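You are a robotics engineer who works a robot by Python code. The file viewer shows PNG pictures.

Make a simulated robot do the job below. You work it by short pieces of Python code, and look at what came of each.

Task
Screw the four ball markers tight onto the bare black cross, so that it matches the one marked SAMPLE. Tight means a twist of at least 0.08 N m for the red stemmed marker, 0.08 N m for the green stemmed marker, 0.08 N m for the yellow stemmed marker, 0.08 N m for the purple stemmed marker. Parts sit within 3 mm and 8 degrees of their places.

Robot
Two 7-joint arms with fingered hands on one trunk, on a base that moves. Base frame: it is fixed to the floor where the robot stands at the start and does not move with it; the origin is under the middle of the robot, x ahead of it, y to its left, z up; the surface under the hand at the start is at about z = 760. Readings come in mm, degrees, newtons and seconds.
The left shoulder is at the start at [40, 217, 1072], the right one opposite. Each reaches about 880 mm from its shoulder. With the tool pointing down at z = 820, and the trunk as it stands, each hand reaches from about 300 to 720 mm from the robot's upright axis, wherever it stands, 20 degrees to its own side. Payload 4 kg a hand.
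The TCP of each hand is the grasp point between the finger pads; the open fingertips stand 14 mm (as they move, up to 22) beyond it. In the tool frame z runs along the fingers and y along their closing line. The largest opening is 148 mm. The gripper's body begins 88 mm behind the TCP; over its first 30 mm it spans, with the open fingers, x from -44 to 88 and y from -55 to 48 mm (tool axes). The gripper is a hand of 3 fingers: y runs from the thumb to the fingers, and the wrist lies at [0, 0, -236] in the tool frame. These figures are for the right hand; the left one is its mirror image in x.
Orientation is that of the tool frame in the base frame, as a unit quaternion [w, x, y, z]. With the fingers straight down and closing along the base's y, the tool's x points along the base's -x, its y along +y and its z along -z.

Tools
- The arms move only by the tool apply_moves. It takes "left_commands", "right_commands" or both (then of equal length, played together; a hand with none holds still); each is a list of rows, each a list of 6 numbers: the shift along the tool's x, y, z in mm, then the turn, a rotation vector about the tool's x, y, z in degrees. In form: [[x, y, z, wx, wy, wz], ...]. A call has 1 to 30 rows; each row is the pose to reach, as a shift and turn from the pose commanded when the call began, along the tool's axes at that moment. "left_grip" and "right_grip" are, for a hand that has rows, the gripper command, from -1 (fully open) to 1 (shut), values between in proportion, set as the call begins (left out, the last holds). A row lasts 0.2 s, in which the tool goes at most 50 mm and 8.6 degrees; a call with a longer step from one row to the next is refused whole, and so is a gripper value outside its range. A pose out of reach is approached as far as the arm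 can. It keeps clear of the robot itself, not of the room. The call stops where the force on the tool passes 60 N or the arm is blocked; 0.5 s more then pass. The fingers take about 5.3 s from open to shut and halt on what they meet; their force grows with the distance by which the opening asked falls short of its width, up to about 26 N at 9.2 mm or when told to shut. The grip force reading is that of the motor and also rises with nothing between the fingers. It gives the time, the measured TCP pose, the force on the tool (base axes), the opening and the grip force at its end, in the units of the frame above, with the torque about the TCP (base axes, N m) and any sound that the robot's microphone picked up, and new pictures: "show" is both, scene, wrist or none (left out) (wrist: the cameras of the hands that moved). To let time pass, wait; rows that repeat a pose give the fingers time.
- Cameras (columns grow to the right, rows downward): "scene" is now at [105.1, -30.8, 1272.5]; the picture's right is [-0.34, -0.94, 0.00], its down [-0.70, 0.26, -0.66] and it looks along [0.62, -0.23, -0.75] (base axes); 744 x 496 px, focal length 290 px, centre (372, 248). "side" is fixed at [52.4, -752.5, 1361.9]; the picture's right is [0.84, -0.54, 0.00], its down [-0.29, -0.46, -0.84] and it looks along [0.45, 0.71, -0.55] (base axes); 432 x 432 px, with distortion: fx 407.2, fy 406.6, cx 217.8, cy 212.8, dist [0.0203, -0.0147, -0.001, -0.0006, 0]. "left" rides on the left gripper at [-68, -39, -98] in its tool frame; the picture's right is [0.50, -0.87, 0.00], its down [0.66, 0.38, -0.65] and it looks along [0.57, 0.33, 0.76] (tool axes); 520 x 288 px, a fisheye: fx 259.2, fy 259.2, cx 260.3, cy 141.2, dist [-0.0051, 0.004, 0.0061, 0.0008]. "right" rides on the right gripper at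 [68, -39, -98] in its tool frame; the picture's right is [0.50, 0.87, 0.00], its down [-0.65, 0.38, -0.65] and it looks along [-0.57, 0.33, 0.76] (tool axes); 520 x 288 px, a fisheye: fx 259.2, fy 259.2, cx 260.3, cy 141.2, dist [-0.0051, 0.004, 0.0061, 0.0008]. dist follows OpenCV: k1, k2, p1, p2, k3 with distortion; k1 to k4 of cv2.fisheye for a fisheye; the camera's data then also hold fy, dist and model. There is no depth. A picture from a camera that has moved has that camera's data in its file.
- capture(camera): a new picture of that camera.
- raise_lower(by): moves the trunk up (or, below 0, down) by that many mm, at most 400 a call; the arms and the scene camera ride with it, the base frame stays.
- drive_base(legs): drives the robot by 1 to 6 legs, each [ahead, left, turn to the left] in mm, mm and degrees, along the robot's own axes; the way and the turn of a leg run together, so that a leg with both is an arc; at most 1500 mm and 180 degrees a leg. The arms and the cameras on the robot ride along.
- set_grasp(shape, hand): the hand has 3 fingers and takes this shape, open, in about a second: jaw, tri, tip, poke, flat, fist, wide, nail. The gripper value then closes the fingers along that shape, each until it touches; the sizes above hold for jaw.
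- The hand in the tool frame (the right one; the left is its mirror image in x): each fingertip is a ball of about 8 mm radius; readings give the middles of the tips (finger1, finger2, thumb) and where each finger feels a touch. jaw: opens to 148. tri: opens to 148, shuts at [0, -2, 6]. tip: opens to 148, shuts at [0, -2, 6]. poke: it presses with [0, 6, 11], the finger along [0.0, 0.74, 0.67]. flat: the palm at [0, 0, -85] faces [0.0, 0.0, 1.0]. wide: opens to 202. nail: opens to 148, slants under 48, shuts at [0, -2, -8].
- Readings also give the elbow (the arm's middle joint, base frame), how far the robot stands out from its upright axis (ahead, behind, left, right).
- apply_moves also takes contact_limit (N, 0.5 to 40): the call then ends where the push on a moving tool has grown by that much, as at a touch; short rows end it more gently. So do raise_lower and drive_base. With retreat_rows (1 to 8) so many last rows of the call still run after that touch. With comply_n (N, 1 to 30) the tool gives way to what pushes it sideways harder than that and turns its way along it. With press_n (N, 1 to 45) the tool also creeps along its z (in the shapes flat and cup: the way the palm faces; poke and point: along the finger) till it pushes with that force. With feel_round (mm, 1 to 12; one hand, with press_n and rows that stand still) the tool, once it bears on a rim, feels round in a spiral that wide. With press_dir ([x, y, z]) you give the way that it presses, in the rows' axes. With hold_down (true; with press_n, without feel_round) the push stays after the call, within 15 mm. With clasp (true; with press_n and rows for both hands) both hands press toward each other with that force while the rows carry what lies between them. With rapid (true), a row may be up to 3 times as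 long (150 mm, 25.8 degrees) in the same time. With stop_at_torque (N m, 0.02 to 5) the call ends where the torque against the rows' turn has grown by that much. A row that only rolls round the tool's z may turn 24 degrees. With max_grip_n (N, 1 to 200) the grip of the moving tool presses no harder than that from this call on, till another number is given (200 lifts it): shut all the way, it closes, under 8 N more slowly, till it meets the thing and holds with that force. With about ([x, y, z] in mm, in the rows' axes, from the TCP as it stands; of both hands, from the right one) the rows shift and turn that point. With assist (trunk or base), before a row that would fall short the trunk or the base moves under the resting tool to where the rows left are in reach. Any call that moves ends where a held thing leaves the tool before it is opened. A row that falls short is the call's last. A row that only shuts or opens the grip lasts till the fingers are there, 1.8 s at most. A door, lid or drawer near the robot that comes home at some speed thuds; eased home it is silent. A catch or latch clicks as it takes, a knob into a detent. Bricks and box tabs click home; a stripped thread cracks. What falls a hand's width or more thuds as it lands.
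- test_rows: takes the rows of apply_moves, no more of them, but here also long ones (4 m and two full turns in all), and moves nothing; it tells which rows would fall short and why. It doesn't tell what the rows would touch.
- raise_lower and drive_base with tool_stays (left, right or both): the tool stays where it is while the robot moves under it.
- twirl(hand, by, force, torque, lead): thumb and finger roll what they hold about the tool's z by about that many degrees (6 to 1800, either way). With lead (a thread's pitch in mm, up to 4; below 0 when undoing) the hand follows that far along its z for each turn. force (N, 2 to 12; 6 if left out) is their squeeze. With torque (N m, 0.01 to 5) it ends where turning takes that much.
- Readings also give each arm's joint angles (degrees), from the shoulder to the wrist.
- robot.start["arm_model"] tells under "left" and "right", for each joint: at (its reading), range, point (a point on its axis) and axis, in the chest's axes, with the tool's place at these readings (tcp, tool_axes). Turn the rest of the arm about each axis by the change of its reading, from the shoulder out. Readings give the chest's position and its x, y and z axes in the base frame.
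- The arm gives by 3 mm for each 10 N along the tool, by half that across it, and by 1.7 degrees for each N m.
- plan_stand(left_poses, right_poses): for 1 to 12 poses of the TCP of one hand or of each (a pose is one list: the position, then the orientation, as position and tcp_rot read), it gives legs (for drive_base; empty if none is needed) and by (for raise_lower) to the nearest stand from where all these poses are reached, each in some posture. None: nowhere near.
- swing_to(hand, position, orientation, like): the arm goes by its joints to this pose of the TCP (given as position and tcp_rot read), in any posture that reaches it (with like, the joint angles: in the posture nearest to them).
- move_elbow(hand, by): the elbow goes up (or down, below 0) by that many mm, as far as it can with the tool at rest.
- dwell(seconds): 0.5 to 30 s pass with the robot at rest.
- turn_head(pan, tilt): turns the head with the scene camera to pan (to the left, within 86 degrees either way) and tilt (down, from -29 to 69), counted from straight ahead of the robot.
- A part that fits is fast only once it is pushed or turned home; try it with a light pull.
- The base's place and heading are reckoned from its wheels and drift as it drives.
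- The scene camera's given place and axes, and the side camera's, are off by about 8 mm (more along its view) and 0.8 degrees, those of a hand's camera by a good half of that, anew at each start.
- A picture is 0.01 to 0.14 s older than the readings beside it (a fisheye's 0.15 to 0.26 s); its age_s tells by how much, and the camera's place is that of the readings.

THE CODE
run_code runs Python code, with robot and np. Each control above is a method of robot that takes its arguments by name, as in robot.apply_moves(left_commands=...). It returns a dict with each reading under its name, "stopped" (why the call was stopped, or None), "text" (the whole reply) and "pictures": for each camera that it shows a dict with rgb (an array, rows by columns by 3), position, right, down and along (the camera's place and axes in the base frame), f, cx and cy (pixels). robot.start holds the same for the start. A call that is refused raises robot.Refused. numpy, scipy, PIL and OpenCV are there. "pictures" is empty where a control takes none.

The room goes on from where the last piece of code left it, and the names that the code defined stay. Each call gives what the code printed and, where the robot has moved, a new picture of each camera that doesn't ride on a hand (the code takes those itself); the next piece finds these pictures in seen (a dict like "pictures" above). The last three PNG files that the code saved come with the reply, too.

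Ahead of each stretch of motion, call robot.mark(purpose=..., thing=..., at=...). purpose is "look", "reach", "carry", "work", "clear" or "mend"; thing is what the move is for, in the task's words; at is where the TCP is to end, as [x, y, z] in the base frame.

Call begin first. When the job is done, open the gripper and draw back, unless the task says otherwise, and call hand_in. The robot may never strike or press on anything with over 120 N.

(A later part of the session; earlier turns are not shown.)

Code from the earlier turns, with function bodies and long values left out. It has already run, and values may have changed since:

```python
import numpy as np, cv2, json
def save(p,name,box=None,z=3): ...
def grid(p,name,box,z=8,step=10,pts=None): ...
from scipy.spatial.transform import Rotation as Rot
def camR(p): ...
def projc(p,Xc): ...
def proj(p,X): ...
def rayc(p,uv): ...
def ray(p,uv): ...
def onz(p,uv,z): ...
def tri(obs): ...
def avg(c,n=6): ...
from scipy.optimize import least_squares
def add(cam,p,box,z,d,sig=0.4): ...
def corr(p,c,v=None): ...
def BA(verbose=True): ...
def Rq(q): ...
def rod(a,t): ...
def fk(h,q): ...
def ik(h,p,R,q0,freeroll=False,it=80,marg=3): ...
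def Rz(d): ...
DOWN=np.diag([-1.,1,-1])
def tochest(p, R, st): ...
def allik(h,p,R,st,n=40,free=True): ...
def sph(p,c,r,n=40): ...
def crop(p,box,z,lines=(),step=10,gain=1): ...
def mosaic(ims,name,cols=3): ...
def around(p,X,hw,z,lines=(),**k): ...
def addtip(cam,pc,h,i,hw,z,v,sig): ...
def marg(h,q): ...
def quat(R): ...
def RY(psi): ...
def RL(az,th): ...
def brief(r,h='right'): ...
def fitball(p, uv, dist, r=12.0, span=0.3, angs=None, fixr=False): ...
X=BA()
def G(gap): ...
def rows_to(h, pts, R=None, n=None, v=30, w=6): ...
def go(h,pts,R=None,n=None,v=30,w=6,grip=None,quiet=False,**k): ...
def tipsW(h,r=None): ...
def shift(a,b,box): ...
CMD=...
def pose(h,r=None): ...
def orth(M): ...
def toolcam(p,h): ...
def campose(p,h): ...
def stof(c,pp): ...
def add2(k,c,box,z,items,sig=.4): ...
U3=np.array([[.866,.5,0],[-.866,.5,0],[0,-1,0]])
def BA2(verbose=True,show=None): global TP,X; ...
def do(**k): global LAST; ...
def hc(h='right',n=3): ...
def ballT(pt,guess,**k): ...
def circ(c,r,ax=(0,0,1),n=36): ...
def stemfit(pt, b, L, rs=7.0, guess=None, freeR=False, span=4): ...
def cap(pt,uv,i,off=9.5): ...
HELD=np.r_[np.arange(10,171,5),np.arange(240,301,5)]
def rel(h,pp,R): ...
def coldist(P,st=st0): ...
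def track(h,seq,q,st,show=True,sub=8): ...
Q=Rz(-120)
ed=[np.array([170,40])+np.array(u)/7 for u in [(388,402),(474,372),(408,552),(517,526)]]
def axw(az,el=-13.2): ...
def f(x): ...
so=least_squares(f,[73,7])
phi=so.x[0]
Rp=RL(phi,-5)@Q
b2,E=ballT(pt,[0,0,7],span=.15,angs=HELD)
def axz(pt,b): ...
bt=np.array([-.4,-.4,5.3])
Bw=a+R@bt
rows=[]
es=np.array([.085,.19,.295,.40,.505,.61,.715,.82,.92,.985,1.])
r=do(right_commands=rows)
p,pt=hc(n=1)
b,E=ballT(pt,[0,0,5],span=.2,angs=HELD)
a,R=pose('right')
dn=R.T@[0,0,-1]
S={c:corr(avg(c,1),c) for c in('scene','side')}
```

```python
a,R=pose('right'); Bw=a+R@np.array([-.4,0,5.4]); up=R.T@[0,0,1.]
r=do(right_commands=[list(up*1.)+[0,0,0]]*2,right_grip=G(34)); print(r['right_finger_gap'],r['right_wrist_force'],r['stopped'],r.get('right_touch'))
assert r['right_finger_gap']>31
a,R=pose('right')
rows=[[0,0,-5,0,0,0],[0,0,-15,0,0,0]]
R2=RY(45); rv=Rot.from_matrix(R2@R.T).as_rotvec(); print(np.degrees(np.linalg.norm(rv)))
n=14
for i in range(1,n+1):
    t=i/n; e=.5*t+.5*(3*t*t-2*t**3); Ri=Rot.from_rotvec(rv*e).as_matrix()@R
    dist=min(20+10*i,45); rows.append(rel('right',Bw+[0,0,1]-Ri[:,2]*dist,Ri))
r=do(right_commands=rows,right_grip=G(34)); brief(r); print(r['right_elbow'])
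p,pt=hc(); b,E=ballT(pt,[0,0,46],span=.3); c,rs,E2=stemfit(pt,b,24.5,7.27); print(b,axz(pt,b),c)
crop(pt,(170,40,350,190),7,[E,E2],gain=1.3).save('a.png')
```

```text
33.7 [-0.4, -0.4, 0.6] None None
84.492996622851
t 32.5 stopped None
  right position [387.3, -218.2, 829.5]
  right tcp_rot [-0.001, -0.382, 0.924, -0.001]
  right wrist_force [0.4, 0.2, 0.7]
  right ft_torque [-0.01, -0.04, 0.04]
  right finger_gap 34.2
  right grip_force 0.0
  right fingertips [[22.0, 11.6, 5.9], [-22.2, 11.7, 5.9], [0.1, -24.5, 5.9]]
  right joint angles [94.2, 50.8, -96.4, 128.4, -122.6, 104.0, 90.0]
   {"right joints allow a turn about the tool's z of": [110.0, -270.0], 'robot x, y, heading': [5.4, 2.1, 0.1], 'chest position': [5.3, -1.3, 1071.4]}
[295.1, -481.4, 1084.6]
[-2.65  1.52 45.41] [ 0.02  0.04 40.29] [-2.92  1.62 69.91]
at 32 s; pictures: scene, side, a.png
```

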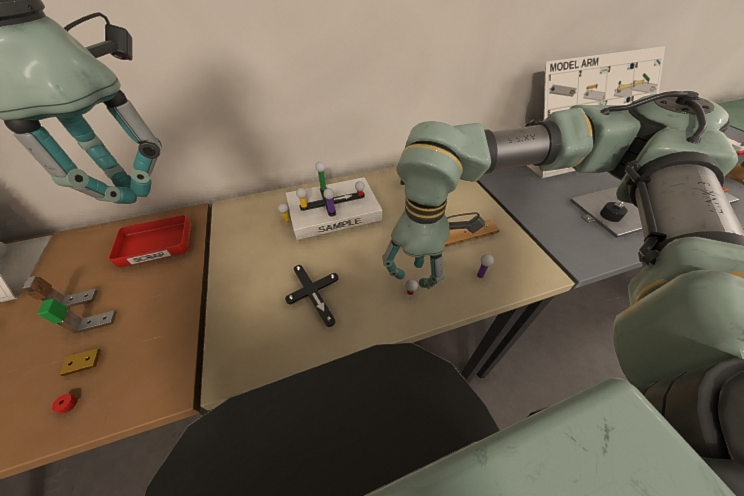

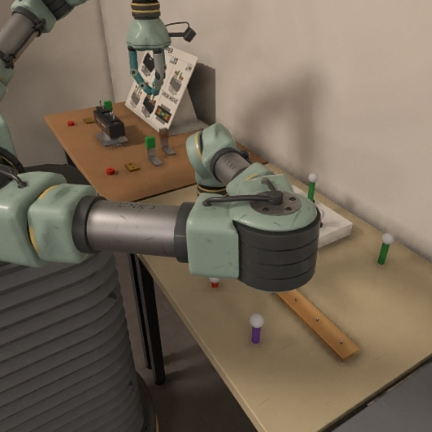

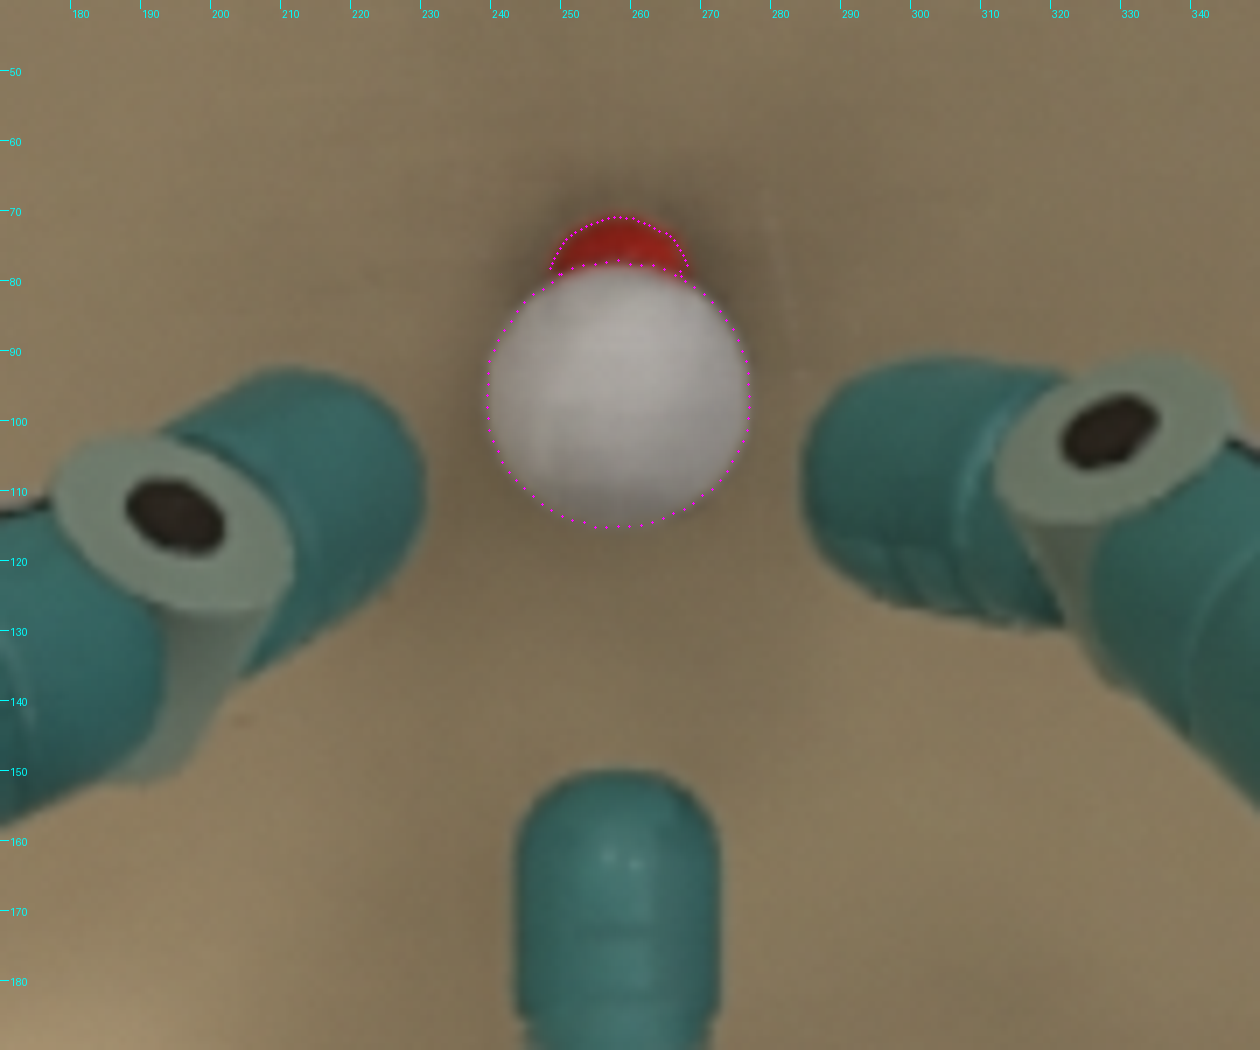

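```python
a,R=pose('right')
robot.mark(purpose='reach',thing='red stemmed marker',at=[float(v) for v in (a+R@[-2.7,1.5,53]).round(0)])
r=go('right',[a+R@[-2.7,1.5,10],a+R@[-2.7,1.5,25],a+R@[-2.7,1.5,53]],n=7)
p,pt=hc(); b,E=ballT(pt,[0,0,-7.5],span=.2); c,rs,E2=stemfit(pt,b,24.5,7.27); print(b,axz(pt,b),c)
crop(pt,(170,60,350,200),7,[E,E2],gain=1.3).save('a.png')
```

```text
t 34.3 stopped None
  right position [388.0, -212.3, 777.0]
  right tcp_rot [-0.001, -0.382, 0.924, -0.001]
  right wrist_force [1.2, -1.0, 0.4]
  right ft_torque [0.01, 0.01, -0.01]
  right finger_gap 34.2
  right grip_force 0.1
  right fingertips [[22.0, 11.6, 5.9], [-22.2, 11.7, 5.9], [0.1, -24.5, 5.9]]
  right joint angles [87.3, 49.5, -98.6, 127.1, -128.6, 99.5, 92.8]
   {"right joints allow a turn about the tool's z of": [110.0, -280.0], 'robot x, y, heading': [5.4, 2.1, 0.1], 'chest position': [5.4, -1.2, 1071.4]}
[ 2.39 -1.28 -7.37] [ 0.02  0.03 -4.25] [ 2.12 -1.12 17.13]
at 34 s; pictures: scene, side, a.png
```

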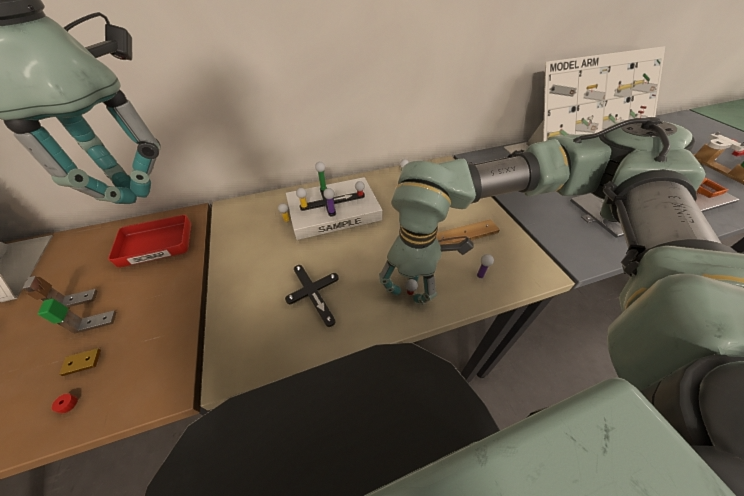

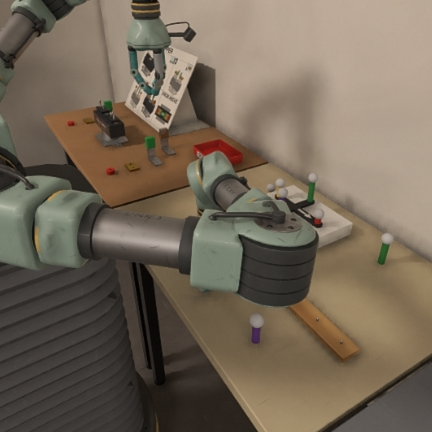

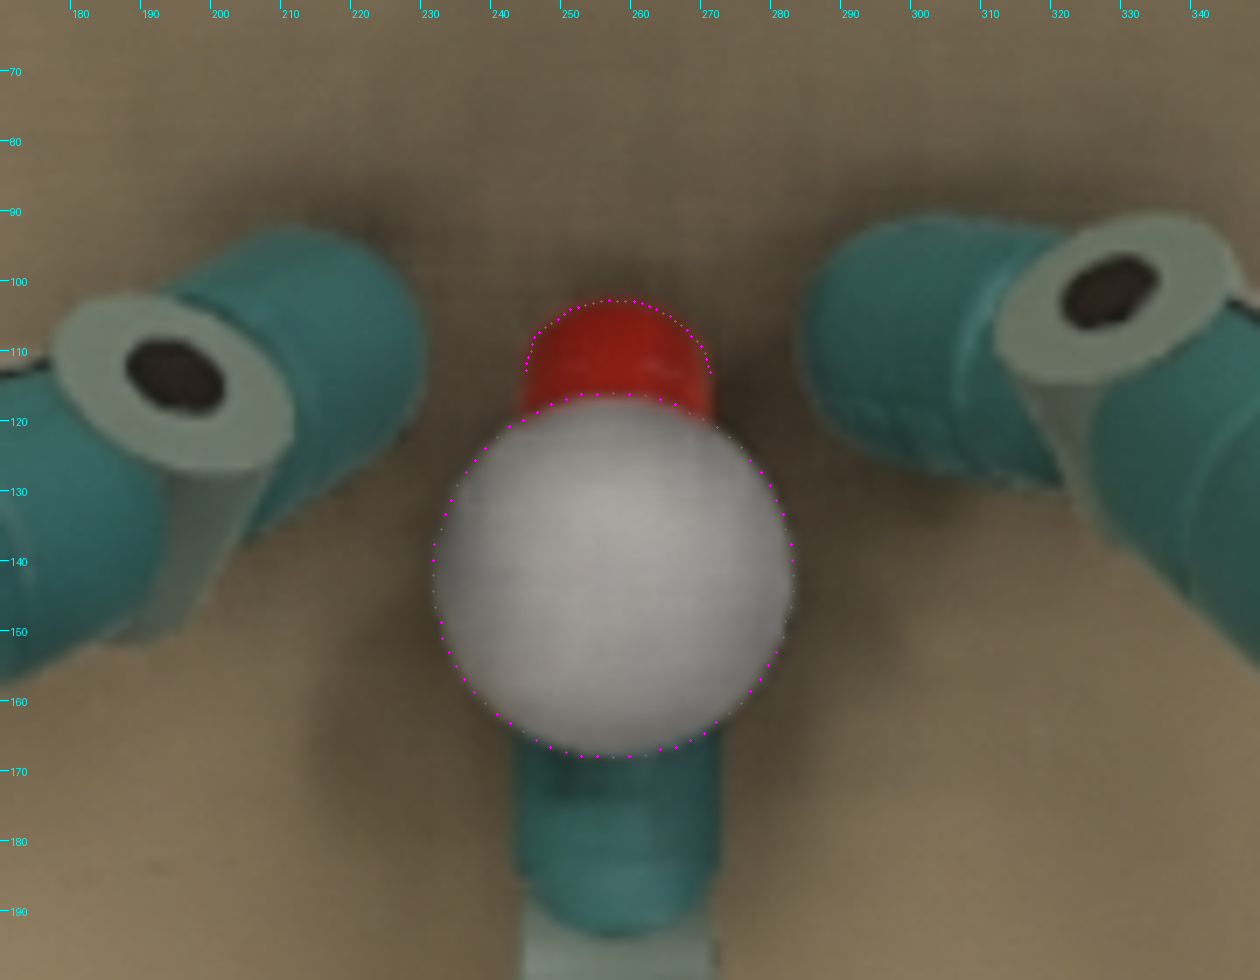

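```python
r=do(right_commands=[[2.2,-1.2,.5,0,0,0]]*2)
p,pt=hc(); b,E=ballT(pt,[0,0,-7.5],span=.2); print(b,axz(pt,b))
r=do(right_commands=[[0]*6],right_grip=1,max_grip_n=7); brief(r)
p,pt=hc(); b,E=ballT(pt,[0,0,-10],span=.2); c,rs,E2=stemfit(pt,b,24.5,7.27); print(b,axz(pt,b),c)
crop(pt,(170,60,350,200),7,[E,proj(pt,circ(b+[0,0,24.5],7.27))],gain=1.3).save('a.png')
```

```text
[ 2.16 -1.18 -7.95] [ 0.    0.01 -5.14]
t 36.5 stopped None
  right position [386.7, -215.8, 776.8]
  right tcp_rot [-0.001, -0.382, 0.924, -0.001]
  right wrist_force [-0.9, 0.3, -0.6]
  right ft_torque [0.01, 0.01, 0.01]
  right finger_gap 10.6
  right grip_force 6.3
  right fingertips [[10.2, 5.3, 6.2], [-11.3, 6.8, 4.7], [-0.2, -14.5, 5.6]]
  right joint angles [87.2, 49.9, -98.7, 127.3, -128.7, 99.4, 92.7]
   {'left_mean force': [0.03, 0.14, 0.16], 'right_mean force': [-0.11, 0.12, 0.0], 'right_touch': [[6.2, 3.5, 7.1], [-6.9, 3.0, 5.8], [0.3, -7.5, 5.5]], "right joints allow a turn about the tool's z of": [110.0, -280.0], 'robot x, y, heading': [5.4, 2.1, 0.1], 'chest position': [5.3, -1.2, 1071.4]}
[-0.12 -0.32 -8.48] [-0.17 -0.3  -8.43] [-1.94 -1.45 16.02]
at 37 s; pictures: scene, side, a.png
```

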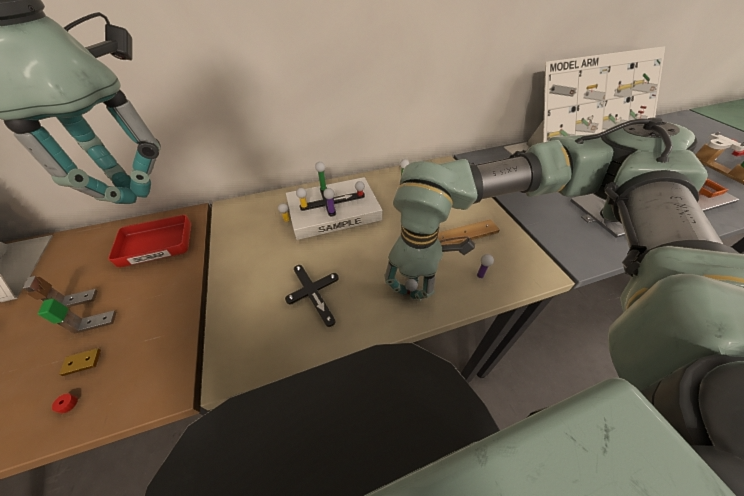

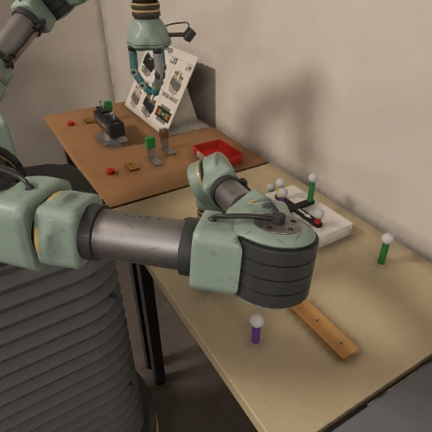

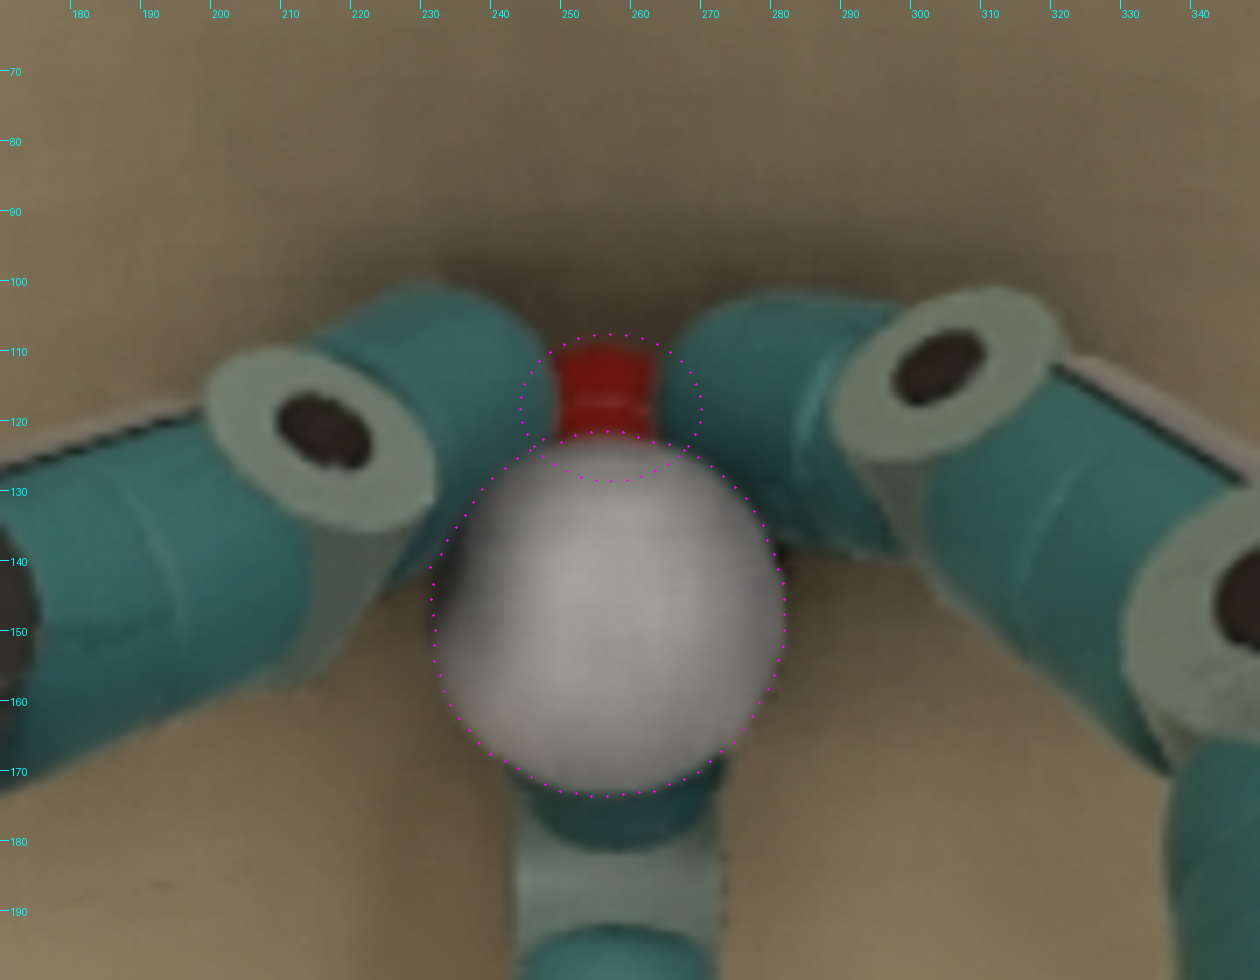

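```python
robot.mark(purpose='carry',thing='red stemmed marker',at=[381,-43,788])
a,R=pose('right')
r=go('right',[a+[0,0,65]],n=5)
p,pt=hc(); b,E=ballT(pt,[0,0,-9],span=.2); print(b,axz(pt,b))
assert r['stopped'] is None and r['right_finger_gap']>8 and abs(b[2]+8.5)<2
r=LAST=robot.drive_base(legs=[[4,-15,23]]); print(r['text'])
P4={c:avg(c,3) for c in ('scene','side','right','left')}
p,pt=hc(); b,E=ballT(pt,[0,0,-9],span=.2); print(b,axz(pt,b))
STUD=['sr','sg','sy','sp']
crop(pt,(0,0,520,288),3,[E,proj(corr(p,'right'),[X[k] for k in STUD])],step=20,gain=1.3).save('a.png')
sc=corr(P4['scene'],'scene'); crop(sc,(350,130,680,430),4,[proj(sc,[X[k] for k in X])],step=20,gain=1.2).save('b.png')
```

```text
t 38.0 stopped None
  right position [387.0, -215.3, 840.6]
  right tcp_rot [-0.001, -0.382, 0.924, -0.001]
  right wrist_force [1.0, -0.3, -0.3]
  right ft_torque [-0.01, -0.01, 0.0]
  right finger_gap 10.6
  right grip_force 7.1
  right fingertips [[10.2, 5.3, 6.2], [-11.3, 6.8, 4.7], [-0.2, -14.5, 5.6]]
  right joint angles [94.9, 50.5, -94.8, 128.3, -121.8, 105.8, 89.3]
   {'right_touch': [[5.7, 3.4, 7.7], [-7.1, 3.7, 5.6], [0.2, -7.6, 6.2]], "right joints allow a turn about the tool's z of": [120.0, -270.0], 'robot x, y, heading': [5.4, 2.1, 0.1], 'chest position': [5.3, -1.2, 1071.4]}
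[-0.12 -0.22 -8.43] [-0.12 -0.22 -8.43]
time_s: 40.0
left_position: [364.1, 285.4, 1076.3]
left_tcp_rot: [-0.001, -0.202, 0.979, 0.0]
left_wrist_force: [-0.1, 0.0, -0.3]
left_ft_torque: [0.0, -0.01, 0.03]
left_finger_gap: 0.6
left_grip_force: 3.0
left_shape: jaw
left_fingertips: [[-6.5, 3.8, 5.7], [5.3, 3.3, 6.2], [0.5, -8.1, 5.0]]
left_joint angles: [124.9, 30.5, -95.6, 97.1, -100.8, 121.9, -64.5]
left_elbow: [144.6, 453.8, 1255.9]
right_position: [447.6, -58.9, 840.5]
right_tcp_rot: [-0.001, -0.56, 0.828, -0.001]
right_wrist_force: [0.2, -0.4, -0.5]
right_ft_torque: [0.0, -0.01, -0.04]
right_finger_gap: 10.6
right_grip_force: 7.0
right_shape: tip
right_fingertips: [[10.2, 5.3, 6.2], [-12.3, 6.4, 6.0], [-0.2, -14.5, 5.6]]
right_touch: [[6.0, 2.4, 6.7], [-7.1, 2.8, 5.6], [-0.5, -9.6, 6.6]]
right_joint angles: [94.9, 50.4, -94.8, 128.4, -121.8, 105.9, 89.4]
right_elbow: [470.4, -336.9, 1093.6]
trunk travel left (down, up): [-242.0, 264.0]
robot x, y, heading: [6.6, -16.7, 23.4]
stands out: [541.0, 276.0, 442.0, 545.0]
chest position: [11.4, -13.2, 1071.6]
chest axes: [[0.9181, 0.3963, -0.0044], [-0.3963, 0.9181, 0.0004], [0.0042, 0.0014, 1.0]]
head pan, tilt: [-20.1, 48.2]
[-0.42 -0.55 -8.86] [-0.33 -0.6  -8.98]
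at 40 s; pictures: scene, side, a.png, b.png
```

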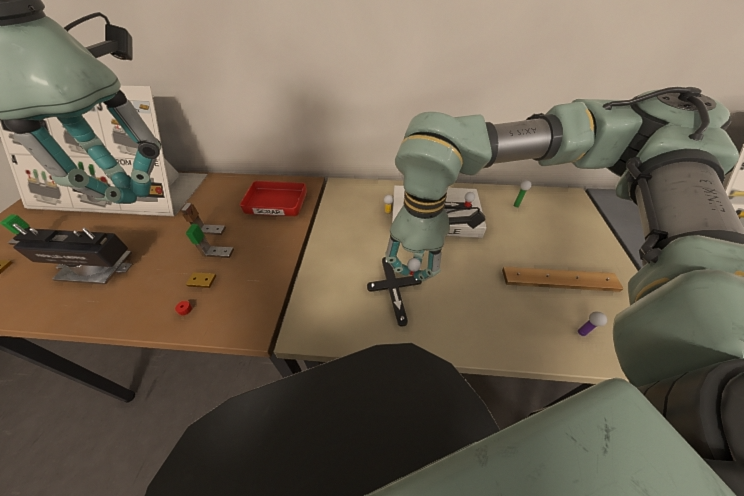

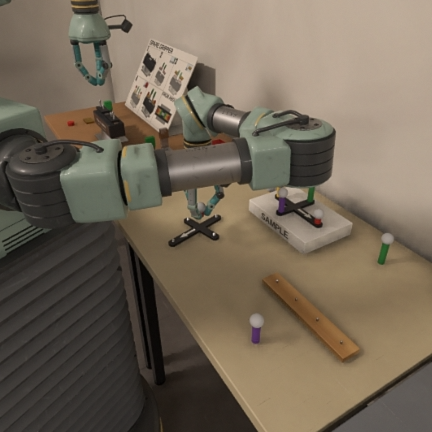

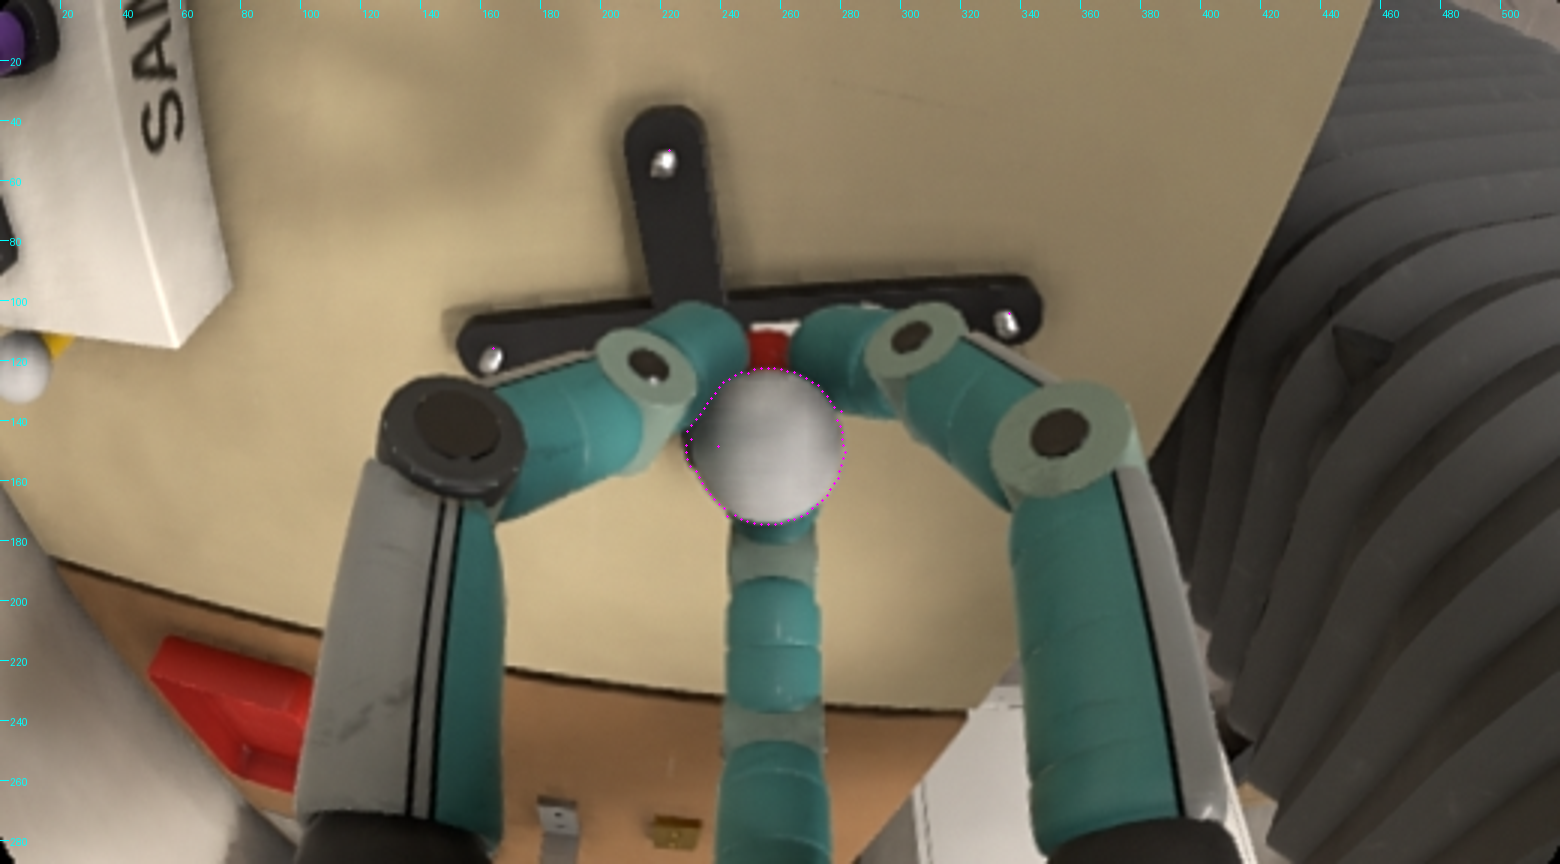

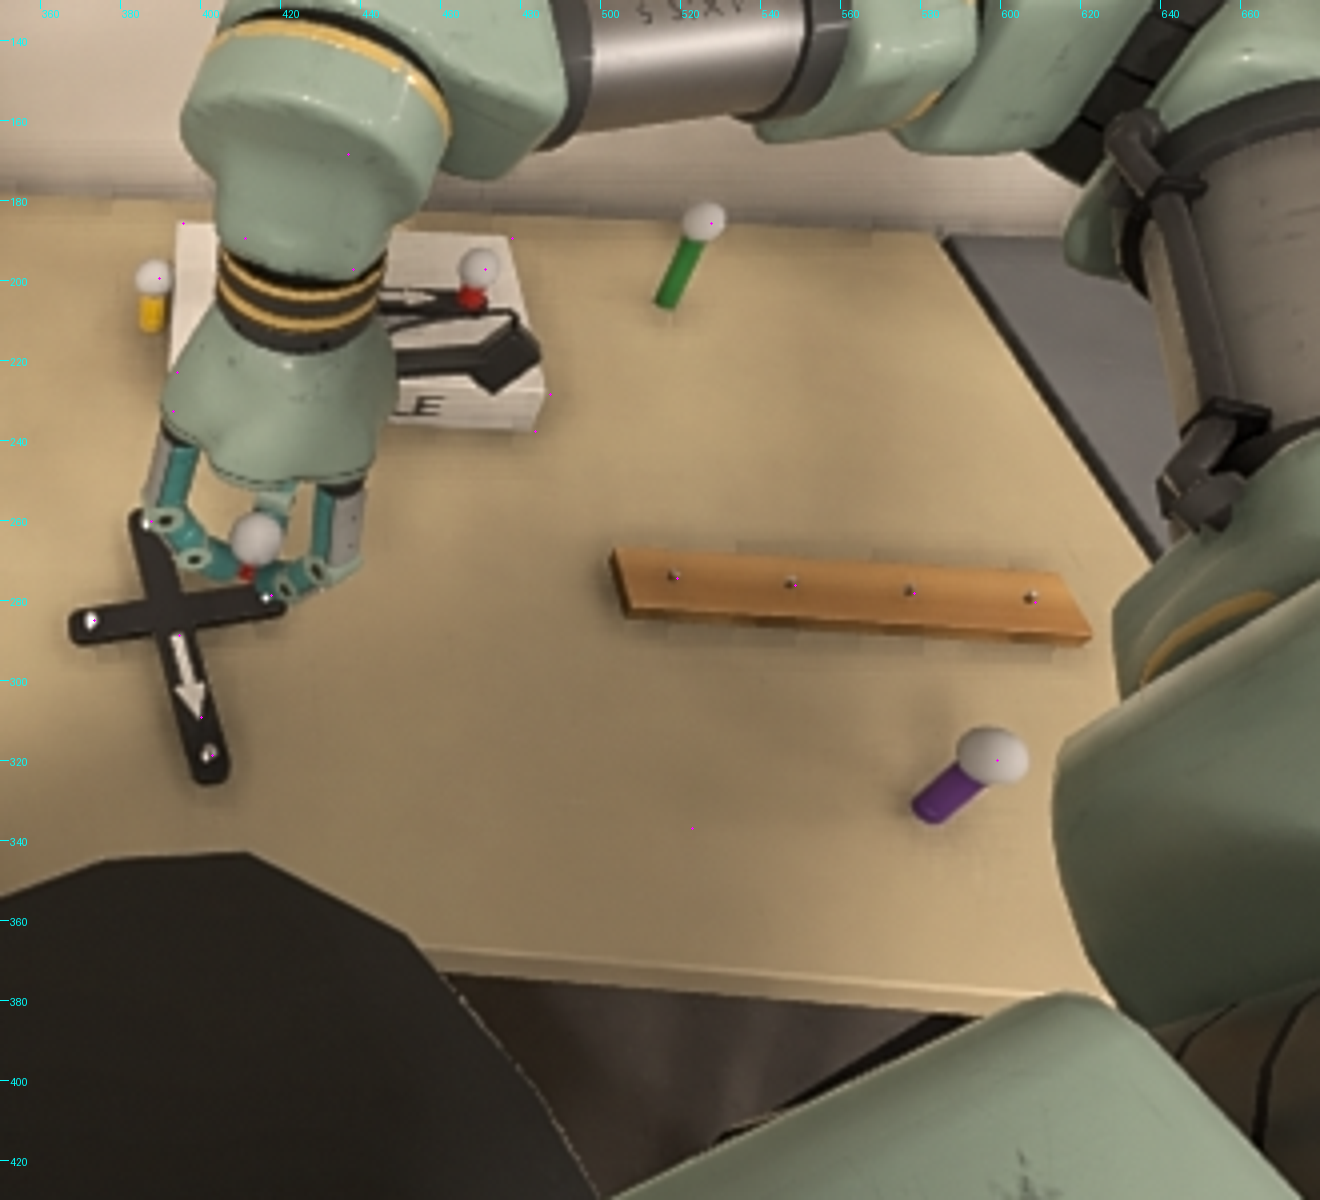

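```python
st1=(10,-14,23.4,1071.6)
for h in('right','left'):
    a1,R1=pose(h,LAST); a2,R2=campose(P4[h],h); CMD[h]=[(a1+a2)/2,orth(R1+R2)]; print(h,a1,a2,np.degrees(Rot.from_matrix(CMD[h][1]@DOWN.T).as_rotvec()))
CMD['right'][1]=RY(68.2); CMD['left'][1]=RY(23.3)
# scene-camera estimate of the odometry offset
obs=dict(y=(154,277),g=(703,221),Sr=(479,268),p=(992,756),sp=(91,620),sr=(208,753),k1=(674,575),k2=(790,583),k3=(910,591),k4=(1031,597))
f=lambda x:np.ravel([proj(sc,Rz(x[2])@X[k]+[x[0],x[1],0])[0]-(np.array([350,130])+np.array(v)/4) for k,v in obs.items()])
so=least_squares(f,[0,0,0]); print(so.x,so.fun.std())
Y={k:Rz(so.x[2])@v+[so.x[0],so.x[1],0] for k,v in X.items()}
for k in STUD+list('gyp'): print(k,Y[k])
pc=corr(P4['right'],'right')
for k,u in dict(sg=(663,163),sy=(490,360),sr=(1006,323)).items(): print(k,onz(pc,np.array(u)/3,769.3))
def handpts(h,a,R,gap):
    t=np.interp(gap,[0,42],[8,28]); dj=np.interp(gap,[0,42],[26,44.3]); kn=np.interp(gap,[0,42],[40.7,55])
    S=[]
    for u in U3:
        ch=[(t,6,8),(dj,-11,12),(kn,-41,13),(36,-92,14)]
        for A,B_ in zip(ch[:-1],ch[1:]):
            for e in np.linspace(0,1,6):
                v=np.array(A)*(1-e)+np.array(B_)*e; S.append([*(u[:2]*v[0]),v[1],v[2]])
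    S+= [[0,0,z,rr] for z,rr in [(-115,46),(-140,40),(-170,38),(-200,45),(-236,60)]]
    sx=1 if h=='right' else -1
    S+= [[sx*76,-44,-112,20],[sx*55,-32,-115,12]]
    S=np.array(S); return a+S[:,:3]@R.T,S[:,3]
def clear(A,B_):
    D=np.linalg.norm(A[0][:,None]-B_[0][None],axis=2)-A[1][:,None]-B_[1][None]; return D.min()
ua=(Y['sy']-Y['sr']);ua[2]=0;ua/=np.linalg.norm(ua); va=np.cross([0,0,1],ua); CC=Y['sr']+ua*((Y['sg']-Y['sr'])@ua); CC[2]=766.5; print(CC,ua)
def leftpose(P,az,th):
    R=RL(az,th); return np.array(P)+[0,0,8]-R@np.array([0,3.6,6]),R
for off,az,th in [(15,103,50),(22,103,50),(22,112,50),(22,103,55)]:
    Lh=handpts('left',*leftpose(CC+va*off,az,th),0)
    print(off,az,th,[(k,[round(clear(Lh,handpts('right',np.r_[Y['s'+k][:2],z],RY(ps),30))) for ps in (0,30,60,90,120,180,240,300)]) for k,z in (('r',797),('y',795),('g',805))])
a,R=leftpose(CC+va*22,105,50)
q=track('left',[(a+[0,0,35],R),(a,R)],LAST['left_joint angles'],st1)
q=track('right',[(Y['sr']+[0,0,35],RY(68))],LAST['right_joint angles'],st1)
print(robot.test_rows(left_commands=[rel('left',a+[0,0,35],R),rel('left',a,R)],right_commands=[rel('right',Y['sr']+[0,0,35],RY(68)),rel('right',Y['sr']+[0,0,15],RY(68))])['text'])
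```

```text
right [447.6 -58.9 840.5] [447.22 -58.43 841.35] [-0.16  0.17 68.18]
left [ 364.1  285.4 1076.3] [ 363.8   285.89 1074.88] [ 0.03  0.08 23.35]
[ 0.47 -0.37  0.28] 0.26192165099474757
sr [381.27 -41.26 769.31]
sg [475.61 -73.2  769.36]
sy [522.64  -9.05 769.14]
sp [454.48  18.62 769.31]
g [ 735.44 -353.65  826.02]
y [699.18  -9.17 797.49]
p [ 373.97 -373.59  812.71]
sg [476.09 -71.68 769.3 ]
sy [523.54  -6.95 769.3 ]
sr [380.74 -39.55 769.3 ]
[464.04 -22.4  766.5 ] [0.98 0.22 0.  ]
15 103 50 [('r', [11, 17, 25, 21, 11, 22, 11, 25]), ('y', [-2, -12, 5, 5, -2, 5, -17, 3]), ('g', [22, 19, 2, 4, 22, 2, 22, 2])]
22 103 50 [('r', [13, 21, 28, 26, 13, 26, 13, 28]), ('y', [-2, -7, 11, 9, -3, 11, -19, 7]), ('g', [27, 24, 8, 10, 27, 8, 27, 8])]
22 112 50 [('r', [12, 15, 20, 25, 12, 20, 12, 20]), ('y', [-1, -6, 10, 15, -1, 10, -14, 7]), ('g', [28, 24, 8, 10, 28, 8, 28, 8])]
22 103 55 [('r', [15, 23, 31, 28, 15, 31, 15, 31]), ('y', [-3, -3, 13, 12, -3, 13, -13, 13]), ('g', [29, 27, 11, 12, 29, 11, 29, 11])]
   [  67.   15.  -79.   99. -110.   60.  -39.] 0.1 elbow [238. 392. 938.] fa [310. 333. 940.] wrist [412. 176. 968.] col 215
   [  64.   15.  -80.   97. -110.   57.  -42.] 0.0 elbow [231. 388. 918.] fa [305. 330. 914.] wrist [412. 176. 933.] col 214
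   [  88.   45.  -95.  138. -129.  105.  106.] 0.2 elbow [ 480. -302. 1060.] fa [ 466. -210. 1052.] wrist [ 381.  -41. 1040.] col 150
every row is in reach
left fingertips at the last pose, as now bent (base frame): [[465.0, 0.0, 775.0], [452.0, -3.0, 775.0], [460.0, -8.0, 784.0]]
right fingertips at the last pose, as now bent (base frame): [[372.0, -48.0, 779.0], [380.0, -28.0, 779.0], [394.0, -46.0, 779.0]]
at 40 s; pictures: scene, side
```

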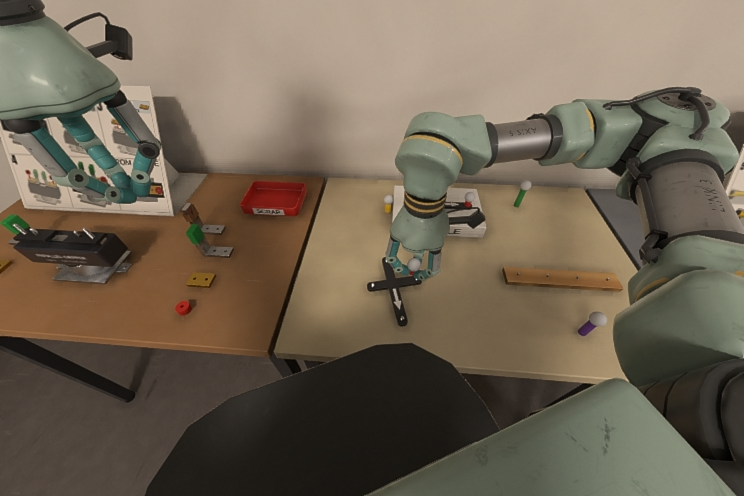

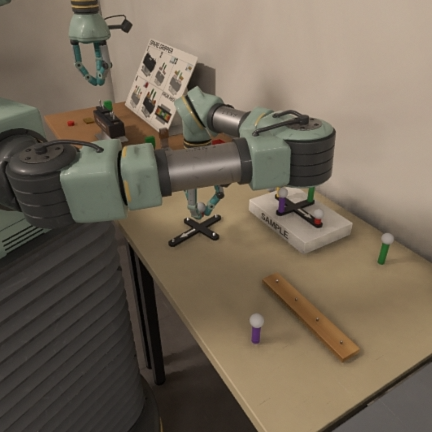

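```python
robot.mark(purpose='carry',thing='red stemmed marker',at=[381,-41,788])
aLp,RLp=leftpose(CC+va*24,106,53)
rl=rows_to('left',[aLp+[-25,70,110],aLp+[0,0,18]],RLp,n=16); rl.append(rl[-1])
rr=rows_to('right',[[390,-43,835],[381,-40.5,802]],RY(68.2),n=9); rr+= [rr[-1]]*(len(rl)-len(rr))
r=do(left_commands=rl,right_commands=rr); brief(r); brief(r,'left'); print(r['left_elbow'])
p,pt=hc(); b,E=ballT(pt,[0,0,-9],span=.2); print(b,axz(pt,b))
a,R=pose('right')
def studlines(pt,c,top=772.5,base=766.5,h='right'):
    a,R=pose(h); return [proj(pt,(circ(np.r_[c[:2],z],2.5,n=16)-a)@R) for z in (top,base)]
crop(pt,(210,65,310,140),14,[E,proj(pt,circ(b+[0,0,24.5],7.27))]+studlines(pt,a+R@b),gain=1.3).save('a.png')
pl,plt=hc('left'); aL,RL_=pose('left')
crop(plt,(130,30,390,220),5,[proj(plt,(np.array([Y[k] for k in STUD]+[CC,CC+va*24])-aL)@RL_)]+[sph(plt,np.array(t),8) for t in r['left_fingertips']],gain=1.3).save('b.png')
S={c:corr(avg(c,1),c) for c in('scene','side')}
mosaic([around(S[c],CC+[-30,0,20],50,8,[sph(S[c],aL+RL_@t,8,12) for t in r['left_fingertips']],gain=1.4) for c in S],'c.png')
```

```text
t 43.8 stopped None
  right position [380.2, -41.3, 801.4]
  right tcp_rot [-0.001, -0.56, 0.828, -0.001]
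  right wrist_force [0.2, -0.6, -0.2]
  right ft_torque [0.02, 0.0, 0.01]
  right finger_gap 10.7
  right grip_force 5.9
  right fingertips [[10.2, 5.3, 6.2], [-12.3, 6.4, 6.0], [-0.2, -14.5, 5.6]]
  right joint angles [87.5, 44.2, -95.0, 138.8, -129.6, 105.4, 106.7]
   {'right_touch': [[6.1, 3.8, 5.9], [-7.0, 3.0, 5.4], [-0.4, -7.5, 6.4]], "left joints allow a turn about the tool's z of": [130.0, -250.0], "right joints allow a turn about the tool's z of": [100.0, -300.0], 'robot x, y, heading': [6.6, -16.7, 23.4], 'chest position': [11.7, -13.7, 1071.6]}
t 43.8 stopped None
  left position [458.1, 2.8, 799.8]
  left tcp_rot [0.061, -0.124, 0.887, -0.441]
  left wrist_force [-0.9, 0.1, -0.1]
  left ft_torque [-0.03, 0.01, 0.0]
  left finger_gap 0.6
  left grip_force 2.8
  left fingertips [[-6.5, 3.8, 5.7], [5.3, 3.3, 6.2], [0.5, -8.1, 5.0]]
  left joint angles [63.9, 16.3, -78.3, 100.1, -109.8, 55.8, -39.1]
   {'right_touch': [[6.1, 3.8, 5.9], [-7.0, 3.0, 5.4], [-0.4, -7.5, 6.4]], "left joints allow a turn about the tool's z of": [130.0, -250.0], "right joints allow a turn about the tool's z of": [100.0, -300.0], 'robot x, y, heading': [6.6, -16.7, 23.4], 'chest position': [11.7, -13.7, 1071.6]}
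[226.4, 399.4, 922.9]
[-0.79 -0.09 -8.35] [-0.22 -0.4  -9.07]
at 44 s; pictures: scene, side, a.png, b.png, c.png
```

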